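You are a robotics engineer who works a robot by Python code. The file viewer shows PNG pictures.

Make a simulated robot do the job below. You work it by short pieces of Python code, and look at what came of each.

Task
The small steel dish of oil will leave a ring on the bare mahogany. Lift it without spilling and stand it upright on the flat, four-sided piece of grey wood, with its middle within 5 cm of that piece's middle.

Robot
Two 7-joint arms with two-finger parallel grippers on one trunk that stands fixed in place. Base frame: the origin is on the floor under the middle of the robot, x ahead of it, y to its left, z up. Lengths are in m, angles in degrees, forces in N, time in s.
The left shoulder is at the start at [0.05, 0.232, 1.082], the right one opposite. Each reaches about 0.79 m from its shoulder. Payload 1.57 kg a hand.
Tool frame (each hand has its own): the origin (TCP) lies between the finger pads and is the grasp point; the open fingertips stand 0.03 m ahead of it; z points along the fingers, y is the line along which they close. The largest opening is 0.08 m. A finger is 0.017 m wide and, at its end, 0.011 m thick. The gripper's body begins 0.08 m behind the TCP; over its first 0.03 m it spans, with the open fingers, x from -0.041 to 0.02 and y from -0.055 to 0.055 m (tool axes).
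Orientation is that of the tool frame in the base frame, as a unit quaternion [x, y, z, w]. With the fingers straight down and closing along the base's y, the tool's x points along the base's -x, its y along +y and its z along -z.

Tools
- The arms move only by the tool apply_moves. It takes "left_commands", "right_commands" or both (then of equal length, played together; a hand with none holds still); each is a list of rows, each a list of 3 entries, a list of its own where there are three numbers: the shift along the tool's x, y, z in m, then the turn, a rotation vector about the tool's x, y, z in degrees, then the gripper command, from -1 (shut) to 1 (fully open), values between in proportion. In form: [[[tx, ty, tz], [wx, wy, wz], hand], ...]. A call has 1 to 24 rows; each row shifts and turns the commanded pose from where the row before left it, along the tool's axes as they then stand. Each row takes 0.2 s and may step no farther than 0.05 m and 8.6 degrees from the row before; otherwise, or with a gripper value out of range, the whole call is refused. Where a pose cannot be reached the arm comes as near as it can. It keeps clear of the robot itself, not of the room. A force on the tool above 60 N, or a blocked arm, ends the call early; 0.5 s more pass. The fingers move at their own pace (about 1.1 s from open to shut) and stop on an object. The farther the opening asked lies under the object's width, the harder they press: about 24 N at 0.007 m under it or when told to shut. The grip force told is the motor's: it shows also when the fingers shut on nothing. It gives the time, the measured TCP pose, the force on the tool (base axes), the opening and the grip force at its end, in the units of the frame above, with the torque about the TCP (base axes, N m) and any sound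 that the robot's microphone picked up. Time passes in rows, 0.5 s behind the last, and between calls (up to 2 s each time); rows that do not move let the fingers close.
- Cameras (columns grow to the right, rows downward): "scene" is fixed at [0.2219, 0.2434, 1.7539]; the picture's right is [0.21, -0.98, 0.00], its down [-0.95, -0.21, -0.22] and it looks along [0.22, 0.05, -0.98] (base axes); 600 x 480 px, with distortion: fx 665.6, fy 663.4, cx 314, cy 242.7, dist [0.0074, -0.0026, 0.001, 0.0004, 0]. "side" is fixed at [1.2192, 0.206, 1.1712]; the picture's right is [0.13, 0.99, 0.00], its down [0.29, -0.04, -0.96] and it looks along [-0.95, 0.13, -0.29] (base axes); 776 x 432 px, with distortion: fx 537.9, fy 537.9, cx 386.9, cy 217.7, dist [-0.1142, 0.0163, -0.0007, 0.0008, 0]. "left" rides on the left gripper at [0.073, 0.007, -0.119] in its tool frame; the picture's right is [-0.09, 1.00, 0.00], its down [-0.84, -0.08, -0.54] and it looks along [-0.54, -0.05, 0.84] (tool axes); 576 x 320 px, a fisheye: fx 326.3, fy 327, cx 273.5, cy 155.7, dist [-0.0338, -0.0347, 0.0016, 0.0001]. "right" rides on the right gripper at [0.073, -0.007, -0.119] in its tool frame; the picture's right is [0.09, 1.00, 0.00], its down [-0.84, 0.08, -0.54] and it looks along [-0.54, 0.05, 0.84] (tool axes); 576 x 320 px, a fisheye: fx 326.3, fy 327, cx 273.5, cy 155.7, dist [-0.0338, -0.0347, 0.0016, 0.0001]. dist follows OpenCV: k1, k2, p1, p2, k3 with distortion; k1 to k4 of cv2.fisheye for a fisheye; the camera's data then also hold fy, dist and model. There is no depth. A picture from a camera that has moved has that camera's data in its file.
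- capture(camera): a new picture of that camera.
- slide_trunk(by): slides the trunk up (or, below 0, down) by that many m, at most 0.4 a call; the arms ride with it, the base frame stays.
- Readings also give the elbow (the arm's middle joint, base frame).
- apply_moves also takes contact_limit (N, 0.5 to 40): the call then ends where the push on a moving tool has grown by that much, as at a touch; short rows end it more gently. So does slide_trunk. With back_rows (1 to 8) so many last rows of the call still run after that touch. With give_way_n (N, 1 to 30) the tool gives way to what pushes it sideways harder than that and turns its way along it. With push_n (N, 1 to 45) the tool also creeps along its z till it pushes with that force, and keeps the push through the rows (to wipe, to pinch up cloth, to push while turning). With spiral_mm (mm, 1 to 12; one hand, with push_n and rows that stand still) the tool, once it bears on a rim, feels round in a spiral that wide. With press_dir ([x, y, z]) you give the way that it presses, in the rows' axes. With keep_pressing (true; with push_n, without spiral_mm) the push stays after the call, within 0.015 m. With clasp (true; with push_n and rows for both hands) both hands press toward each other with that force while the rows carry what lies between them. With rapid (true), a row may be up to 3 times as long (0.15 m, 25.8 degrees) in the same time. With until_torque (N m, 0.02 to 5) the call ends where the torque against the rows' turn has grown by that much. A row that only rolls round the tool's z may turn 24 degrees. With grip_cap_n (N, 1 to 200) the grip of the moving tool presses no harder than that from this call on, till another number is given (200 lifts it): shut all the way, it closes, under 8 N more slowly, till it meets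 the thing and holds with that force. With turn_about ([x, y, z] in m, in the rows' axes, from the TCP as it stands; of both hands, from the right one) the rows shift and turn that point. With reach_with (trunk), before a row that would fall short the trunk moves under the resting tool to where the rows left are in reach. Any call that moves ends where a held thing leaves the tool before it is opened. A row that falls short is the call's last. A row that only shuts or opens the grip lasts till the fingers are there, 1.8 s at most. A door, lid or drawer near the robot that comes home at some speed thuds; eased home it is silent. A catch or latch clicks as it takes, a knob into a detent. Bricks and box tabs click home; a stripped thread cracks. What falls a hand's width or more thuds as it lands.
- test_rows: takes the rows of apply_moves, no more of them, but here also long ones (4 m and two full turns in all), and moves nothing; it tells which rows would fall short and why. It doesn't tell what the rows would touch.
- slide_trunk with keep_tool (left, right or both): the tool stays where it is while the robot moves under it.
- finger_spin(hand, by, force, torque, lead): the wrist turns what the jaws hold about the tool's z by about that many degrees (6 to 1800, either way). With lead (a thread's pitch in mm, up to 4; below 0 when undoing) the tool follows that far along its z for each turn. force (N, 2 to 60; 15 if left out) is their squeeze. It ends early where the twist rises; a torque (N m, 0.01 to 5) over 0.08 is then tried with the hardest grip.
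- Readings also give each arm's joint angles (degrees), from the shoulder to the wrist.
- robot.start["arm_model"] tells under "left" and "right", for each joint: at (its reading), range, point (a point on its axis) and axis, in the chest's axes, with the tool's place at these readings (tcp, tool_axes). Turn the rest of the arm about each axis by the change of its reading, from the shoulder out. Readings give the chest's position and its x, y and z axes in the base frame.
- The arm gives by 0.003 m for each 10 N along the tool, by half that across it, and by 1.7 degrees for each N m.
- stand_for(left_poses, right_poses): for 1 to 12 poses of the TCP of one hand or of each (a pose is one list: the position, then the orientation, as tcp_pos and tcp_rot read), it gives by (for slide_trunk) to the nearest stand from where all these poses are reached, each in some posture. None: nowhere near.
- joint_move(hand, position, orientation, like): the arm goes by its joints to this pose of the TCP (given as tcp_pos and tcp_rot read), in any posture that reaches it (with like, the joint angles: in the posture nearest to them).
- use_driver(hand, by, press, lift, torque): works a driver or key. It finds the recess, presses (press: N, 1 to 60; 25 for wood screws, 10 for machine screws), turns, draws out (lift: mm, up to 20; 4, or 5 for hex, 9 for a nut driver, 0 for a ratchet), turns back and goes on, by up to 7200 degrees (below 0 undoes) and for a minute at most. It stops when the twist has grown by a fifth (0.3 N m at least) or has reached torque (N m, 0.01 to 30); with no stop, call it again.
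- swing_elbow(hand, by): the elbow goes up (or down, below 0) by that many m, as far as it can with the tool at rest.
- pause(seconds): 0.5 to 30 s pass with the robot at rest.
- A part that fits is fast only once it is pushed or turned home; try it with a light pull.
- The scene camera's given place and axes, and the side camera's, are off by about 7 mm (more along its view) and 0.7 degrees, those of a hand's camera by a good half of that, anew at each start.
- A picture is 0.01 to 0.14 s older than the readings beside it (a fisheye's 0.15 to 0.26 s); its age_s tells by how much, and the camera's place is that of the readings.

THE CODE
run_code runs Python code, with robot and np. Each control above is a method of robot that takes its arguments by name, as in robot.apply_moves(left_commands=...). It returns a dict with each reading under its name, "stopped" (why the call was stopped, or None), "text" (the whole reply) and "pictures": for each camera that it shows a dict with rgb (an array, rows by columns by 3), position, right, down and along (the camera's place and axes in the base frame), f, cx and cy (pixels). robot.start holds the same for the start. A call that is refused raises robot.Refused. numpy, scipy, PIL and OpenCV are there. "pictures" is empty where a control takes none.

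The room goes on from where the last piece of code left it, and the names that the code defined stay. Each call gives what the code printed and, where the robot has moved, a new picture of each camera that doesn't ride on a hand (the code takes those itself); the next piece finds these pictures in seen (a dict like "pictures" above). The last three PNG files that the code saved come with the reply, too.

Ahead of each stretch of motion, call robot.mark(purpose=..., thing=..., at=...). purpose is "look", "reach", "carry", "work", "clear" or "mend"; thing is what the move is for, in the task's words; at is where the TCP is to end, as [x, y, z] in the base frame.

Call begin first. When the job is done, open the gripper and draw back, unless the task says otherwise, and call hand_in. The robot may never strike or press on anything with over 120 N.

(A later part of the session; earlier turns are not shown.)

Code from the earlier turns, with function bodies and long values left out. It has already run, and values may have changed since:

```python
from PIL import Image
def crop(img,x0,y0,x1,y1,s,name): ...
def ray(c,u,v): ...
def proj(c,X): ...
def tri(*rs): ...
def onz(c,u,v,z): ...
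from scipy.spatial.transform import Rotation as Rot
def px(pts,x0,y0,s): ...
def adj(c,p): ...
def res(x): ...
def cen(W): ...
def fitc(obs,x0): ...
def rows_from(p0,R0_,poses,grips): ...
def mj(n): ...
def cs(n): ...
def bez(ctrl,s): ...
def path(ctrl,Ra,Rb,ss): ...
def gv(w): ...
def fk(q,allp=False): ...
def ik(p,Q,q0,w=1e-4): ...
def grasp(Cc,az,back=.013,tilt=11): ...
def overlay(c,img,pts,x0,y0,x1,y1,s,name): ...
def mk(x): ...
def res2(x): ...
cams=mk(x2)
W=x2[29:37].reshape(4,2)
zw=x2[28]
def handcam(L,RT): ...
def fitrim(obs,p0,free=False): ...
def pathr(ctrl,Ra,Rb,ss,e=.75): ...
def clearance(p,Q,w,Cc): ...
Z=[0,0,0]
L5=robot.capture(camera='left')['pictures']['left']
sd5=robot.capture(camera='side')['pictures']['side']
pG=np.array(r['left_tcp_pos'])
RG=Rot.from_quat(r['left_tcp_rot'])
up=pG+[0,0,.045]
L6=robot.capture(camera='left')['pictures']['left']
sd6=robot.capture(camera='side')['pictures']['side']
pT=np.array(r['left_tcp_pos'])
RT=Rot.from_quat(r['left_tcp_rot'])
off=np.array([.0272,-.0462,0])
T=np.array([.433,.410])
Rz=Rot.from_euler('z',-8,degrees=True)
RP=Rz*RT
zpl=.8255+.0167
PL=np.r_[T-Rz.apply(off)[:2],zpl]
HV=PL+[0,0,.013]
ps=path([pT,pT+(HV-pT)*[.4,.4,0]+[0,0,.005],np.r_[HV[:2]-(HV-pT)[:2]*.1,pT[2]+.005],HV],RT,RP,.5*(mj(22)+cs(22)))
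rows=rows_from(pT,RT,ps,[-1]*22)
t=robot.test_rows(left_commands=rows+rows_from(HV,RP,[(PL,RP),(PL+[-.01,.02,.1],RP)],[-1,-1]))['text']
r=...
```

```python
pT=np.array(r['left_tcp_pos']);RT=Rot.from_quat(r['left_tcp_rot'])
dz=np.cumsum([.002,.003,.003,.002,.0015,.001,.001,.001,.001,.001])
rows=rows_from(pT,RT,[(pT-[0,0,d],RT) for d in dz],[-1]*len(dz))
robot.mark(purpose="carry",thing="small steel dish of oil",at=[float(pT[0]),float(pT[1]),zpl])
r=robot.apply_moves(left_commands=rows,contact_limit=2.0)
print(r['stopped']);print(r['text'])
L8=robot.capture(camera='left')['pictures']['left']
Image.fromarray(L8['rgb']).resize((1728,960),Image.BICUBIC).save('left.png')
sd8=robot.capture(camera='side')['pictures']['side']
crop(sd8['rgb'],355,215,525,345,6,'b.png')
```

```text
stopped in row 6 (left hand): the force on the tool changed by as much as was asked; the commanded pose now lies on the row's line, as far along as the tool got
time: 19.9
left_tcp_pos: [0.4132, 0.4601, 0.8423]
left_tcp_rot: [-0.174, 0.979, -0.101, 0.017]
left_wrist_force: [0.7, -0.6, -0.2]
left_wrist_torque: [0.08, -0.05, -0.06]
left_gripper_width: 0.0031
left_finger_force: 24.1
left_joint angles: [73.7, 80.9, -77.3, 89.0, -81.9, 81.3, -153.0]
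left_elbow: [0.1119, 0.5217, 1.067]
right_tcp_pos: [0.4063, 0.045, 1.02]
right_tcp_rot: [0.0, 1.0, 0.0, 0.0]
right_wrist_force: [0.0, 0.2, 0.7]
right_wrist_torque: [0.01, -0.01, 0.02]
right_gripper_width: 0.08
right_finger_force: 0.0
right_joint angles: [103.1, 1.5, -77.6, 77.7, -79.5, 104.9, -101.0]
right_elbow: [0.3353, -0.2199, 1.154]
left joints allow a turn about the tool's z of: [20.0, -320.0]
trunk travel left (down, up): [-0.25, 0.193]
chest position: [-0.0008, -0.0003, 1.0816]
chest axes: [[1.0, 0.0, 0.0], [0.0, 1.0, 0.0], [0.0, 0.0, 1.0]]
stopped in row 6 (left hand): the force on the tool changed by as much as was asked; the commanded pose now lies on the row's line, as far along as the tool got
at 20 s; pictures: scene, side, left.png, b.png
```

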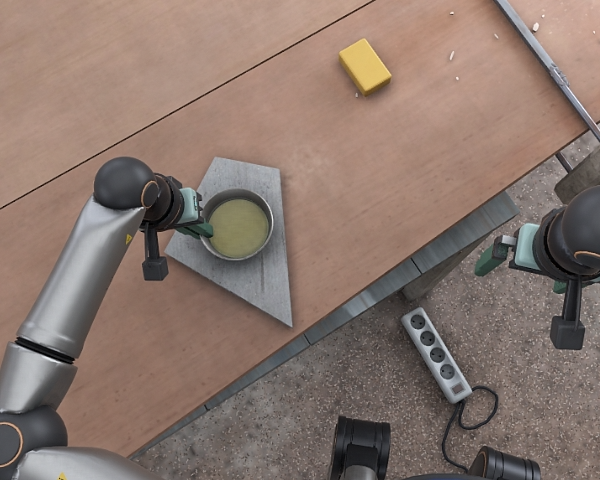

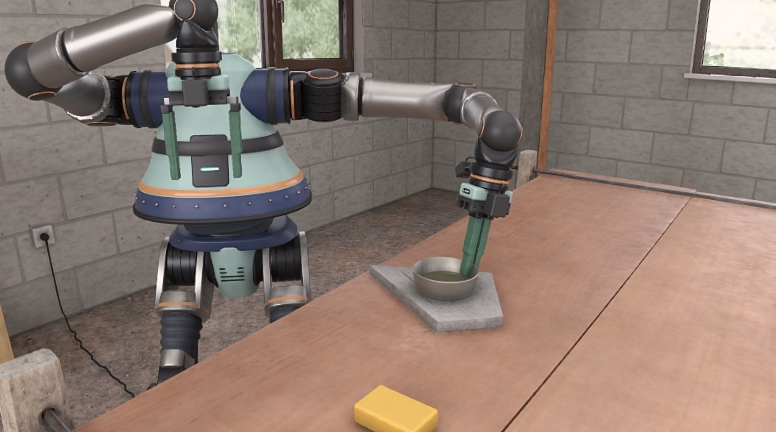

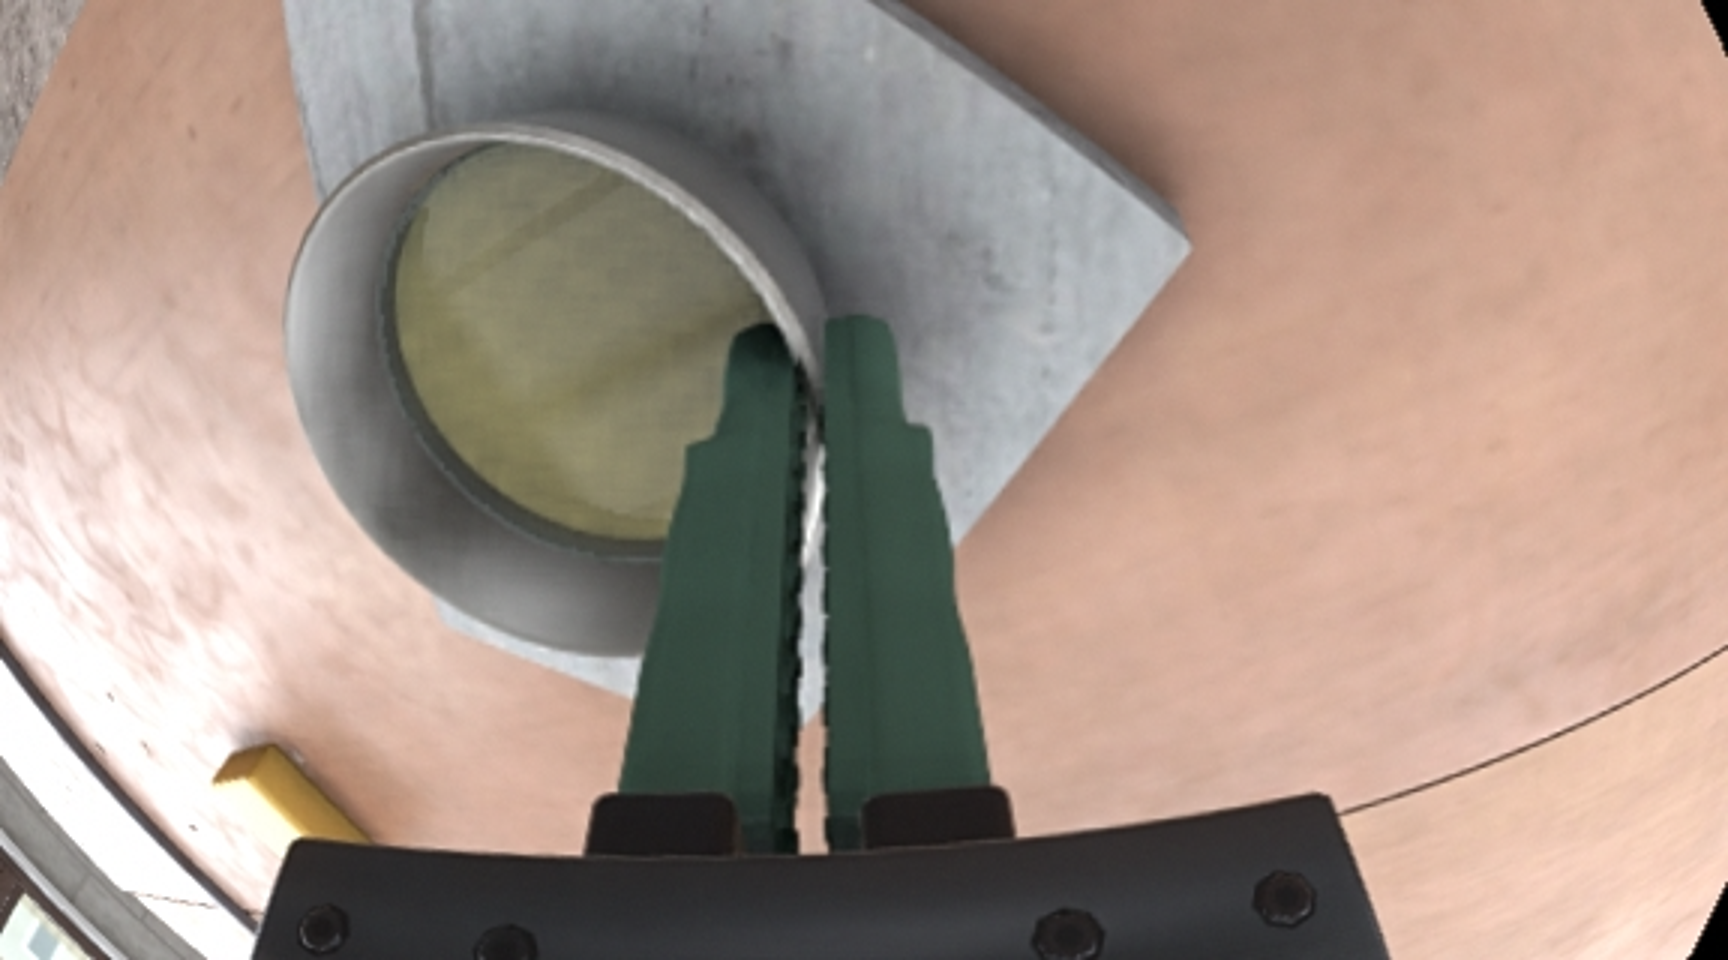

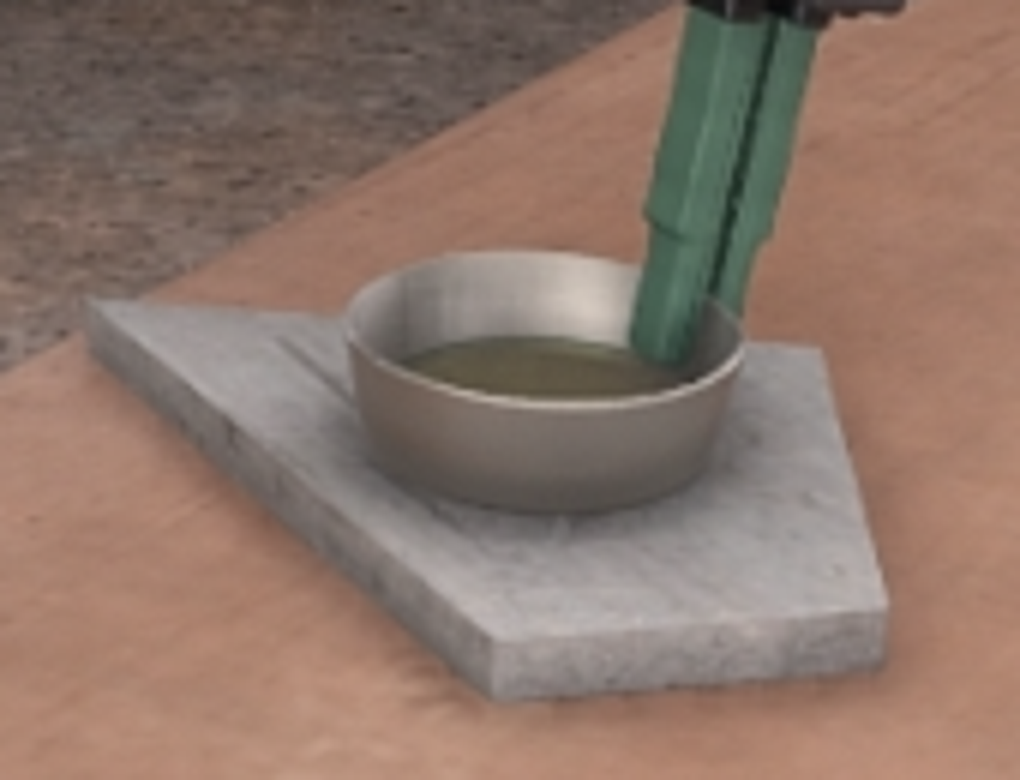

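```python
pT=np.array(r['left_tcp_pos']);RT=Rot.from_quat(r['left_tcp_rot']);zt=RT.apply([0,0,1])
END=pT-zt*.13
ps=[(pT,RT)]*3+path([pT,END],RT,RT,cs(10))
gr=[gv(w) for w in [.012,.022,.024,.024,.024,.028,.04,.055,.07,.08,.08,.08,.08]]
rows=rows_from(pT,RT,ps,gr)
t=robot.test_rows(left_commands=rows)['text'];print(t)
if 'every row is in reach' in t:
    robot.mark(purpose="clear",thing="small steel dish of oil",at=[float(v) for v in END])
    r=robot.apply_moves(left_commands=rows)
    print(r['text'])
    L9=robot.capture(camera='left')['pictures']['left']
    Image.fromarray(L9['rgb']).resize((1728,960),Image.BICUBIC).save('left.png')
    sd9=robot.capture(camera='side')['pictures']['side'];sc9=robot.capture(camera='scene')['pictures']['scene']
    crop(sd9['rgb'],355,215,525,345,6,'b.png');crop(sc9['rgb'],150,140,330,340,5,'a.png')
```

```text
every row is in reach
time: 23.3
left_tcp_pos: [0.4041, 0.4843, 0.9718]
left_tcp_rot: [-0.175, 0.979, -0.102, 0.015]
left_wrist_force: [0.1, 1.2, -0.3]
left_wrist_torque: [0.01, -0.03, -0.01]
left_gripper_width: 0.0795
left_finger_force: 0.1
left_joint angles: [85.9, 79.7, -66.5, 83.4, -81.8, 104.6, -153.4]
left_elbow: [0.1199, 0.5209, 1.0849]
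right_tcp_pos: [0.4064, 0.045, 1.02]
right_tcp_rot: [0.0, 1.0, 0.0, 0.0]
right_wrist_force: [-0.5, 0.0, -0.8]
right_wrist_torque: [0.0, 0.02, 0.01]
right_gripper_width: 0.08
right_finger_force: 0.1
right_joint angles: [103.1, 1.5, -77.6, 77.7, -79.5, 104.9, -101.0]
right_elbow: [0.3353, -0.2199, 1.154]
left joints allow a turn about the tool's z of: [10.0, -320.0]
trunk travel left (down, up): [-0.25, 0.193]
chest position: [-0.0008, -0.0003, 1.0816]
chest axes: [[1.0, 0.0, 0.0], [0.0, 1.0, 0.0], [0.0, 0.0, 1.0]]
at 23 s; pictures: scene, side, left.png, b.png, a.png
```

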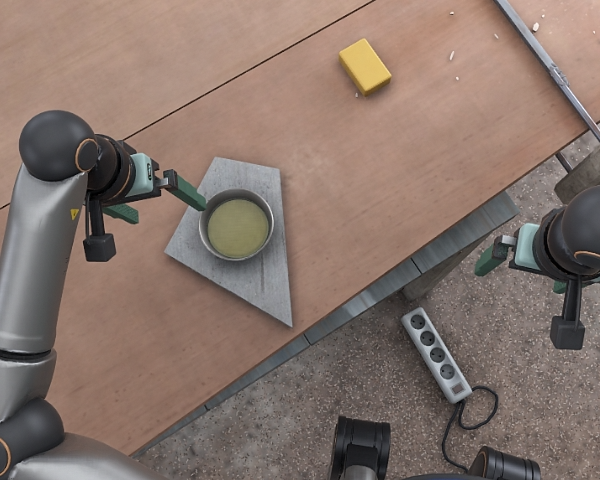

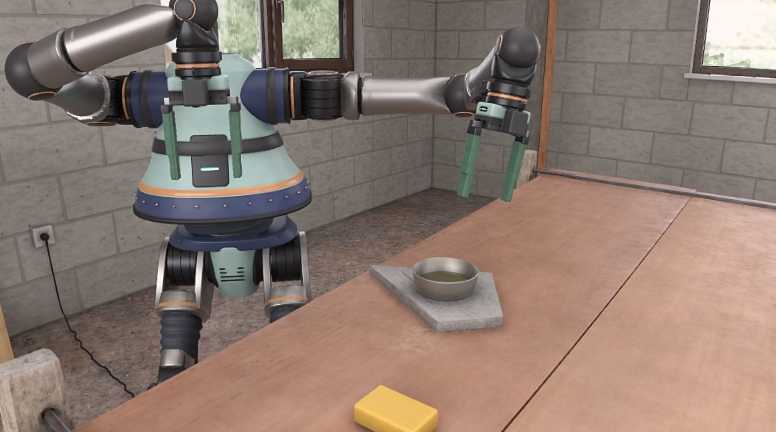

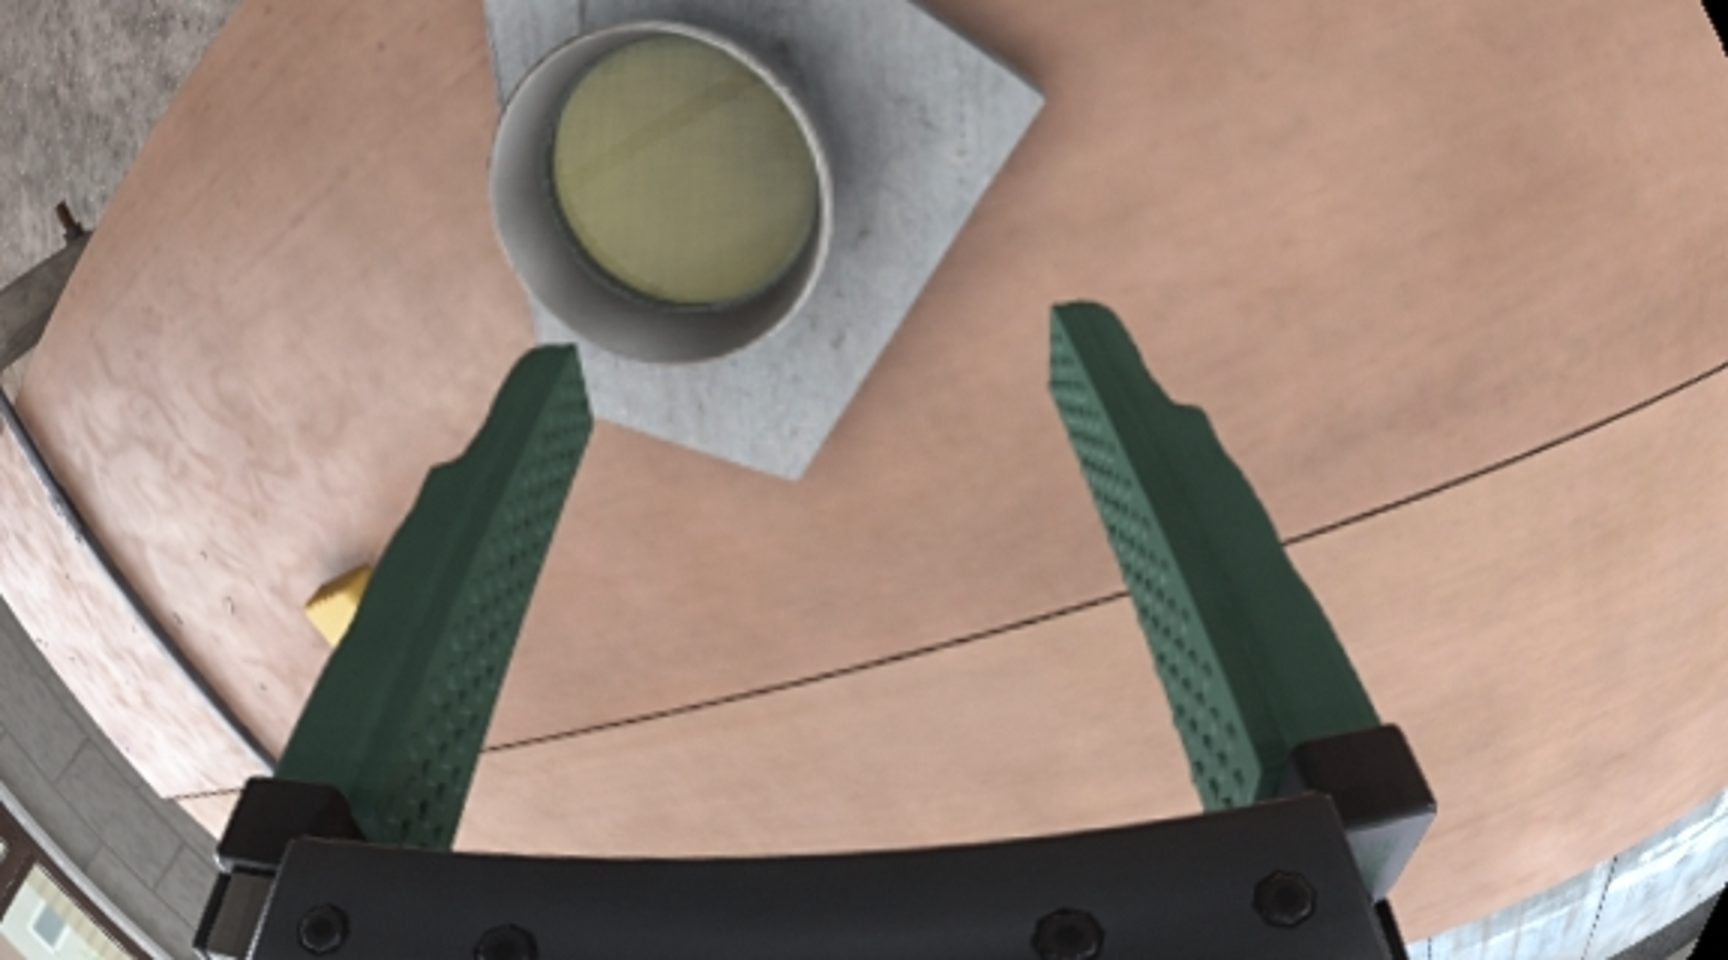

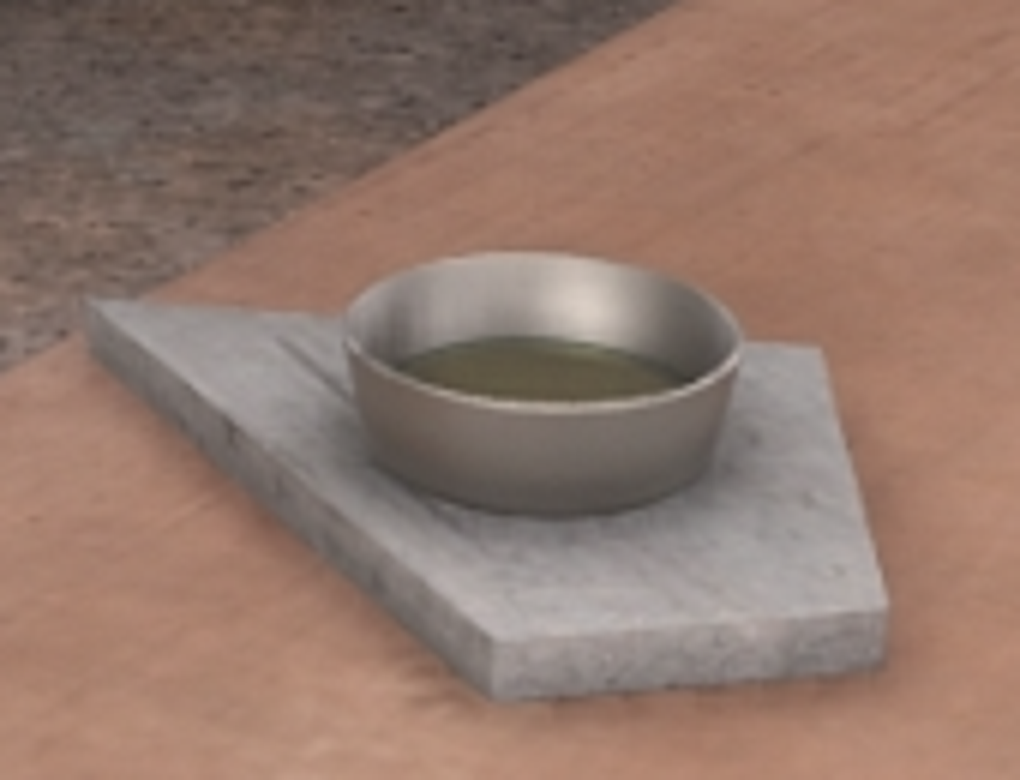

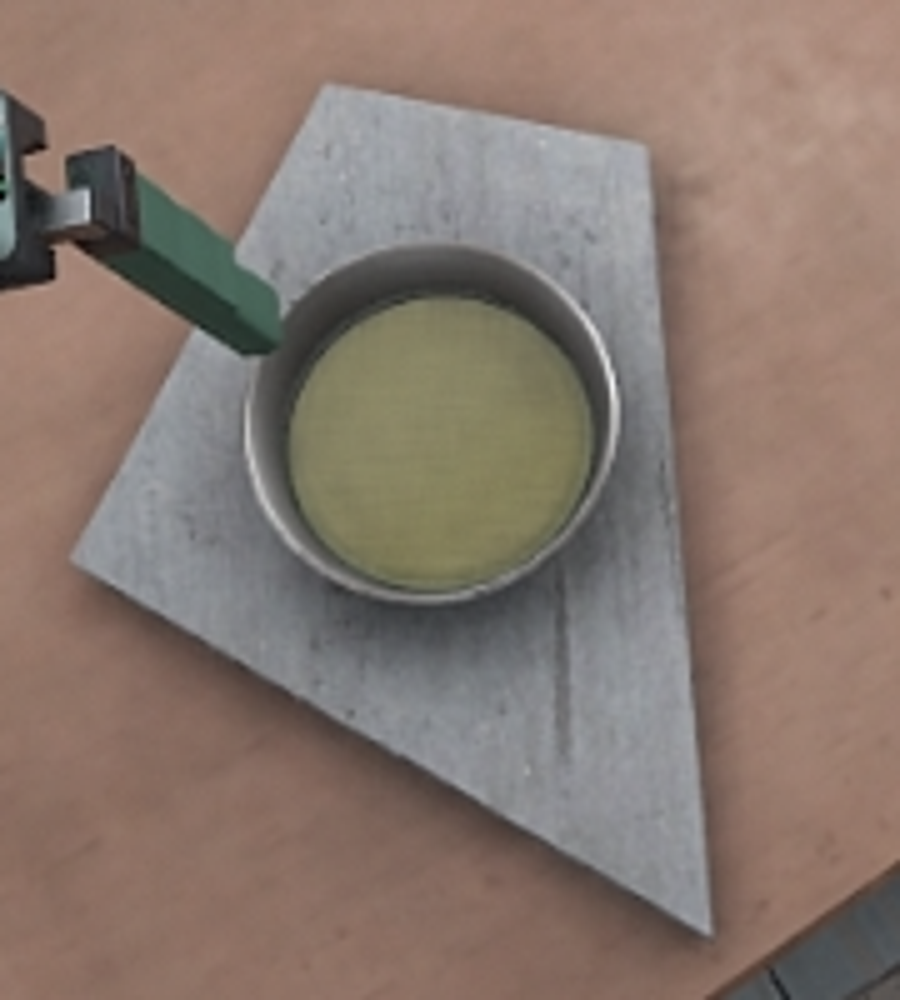

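```python
rf={'scene':px([(248,430),(300,298),(360,257),(440,242),(540,272),(600,345),(615,410),(590,500),(520,570),(430,598),(340,578),(275,510)],150,140,5),
'side':px([(346,325),(400,275),(530,252),(660,272),(742,335),(690,385),(570,409),(440,393)],355,215,6)}
Cf,e=fitrim(rf,np.array([.433,.41,.83]),True);print(Cf,e)
Wf=np.array([onz(cams['scene'],*p,zw)[:2] for p in px([(712,938),(647,146),(327,84),(70,558)],150,140,5)])
print(Wf-W)
print('offset to centroid',np.linalg.norm(Cf[:2]-cen(Wf)),'to corner mean',np.linalg.norm(Cf[:2]-Wf.mean(0)))
C=Cf
print('oil under rim',Cf[2]-fitc({'side':px([(400,356),(450,340),(530,334),(620,344),(680,370)],355,215,6),'scene':px([(340,325),(430,288),(530,312),(590,390)],150,140,5)},[.81,.046])[0][0])
```

```text
[0.4351 0.41   0.8322] 0.3494509855251816
[[ 0.0001  0.0001]
 [-0.     -0.0005]
 [ 0.0002 -0.0005]
 [-0.0004  0.0005]]
offset to centroid 0.005076150632924503 to corner mean 0.007789781505849803
oil under rim 0.021069715061674876
at 23 s; pictures: none, as the robot has not moved
```

Request:
hand_in()

```text
Handed in.
```

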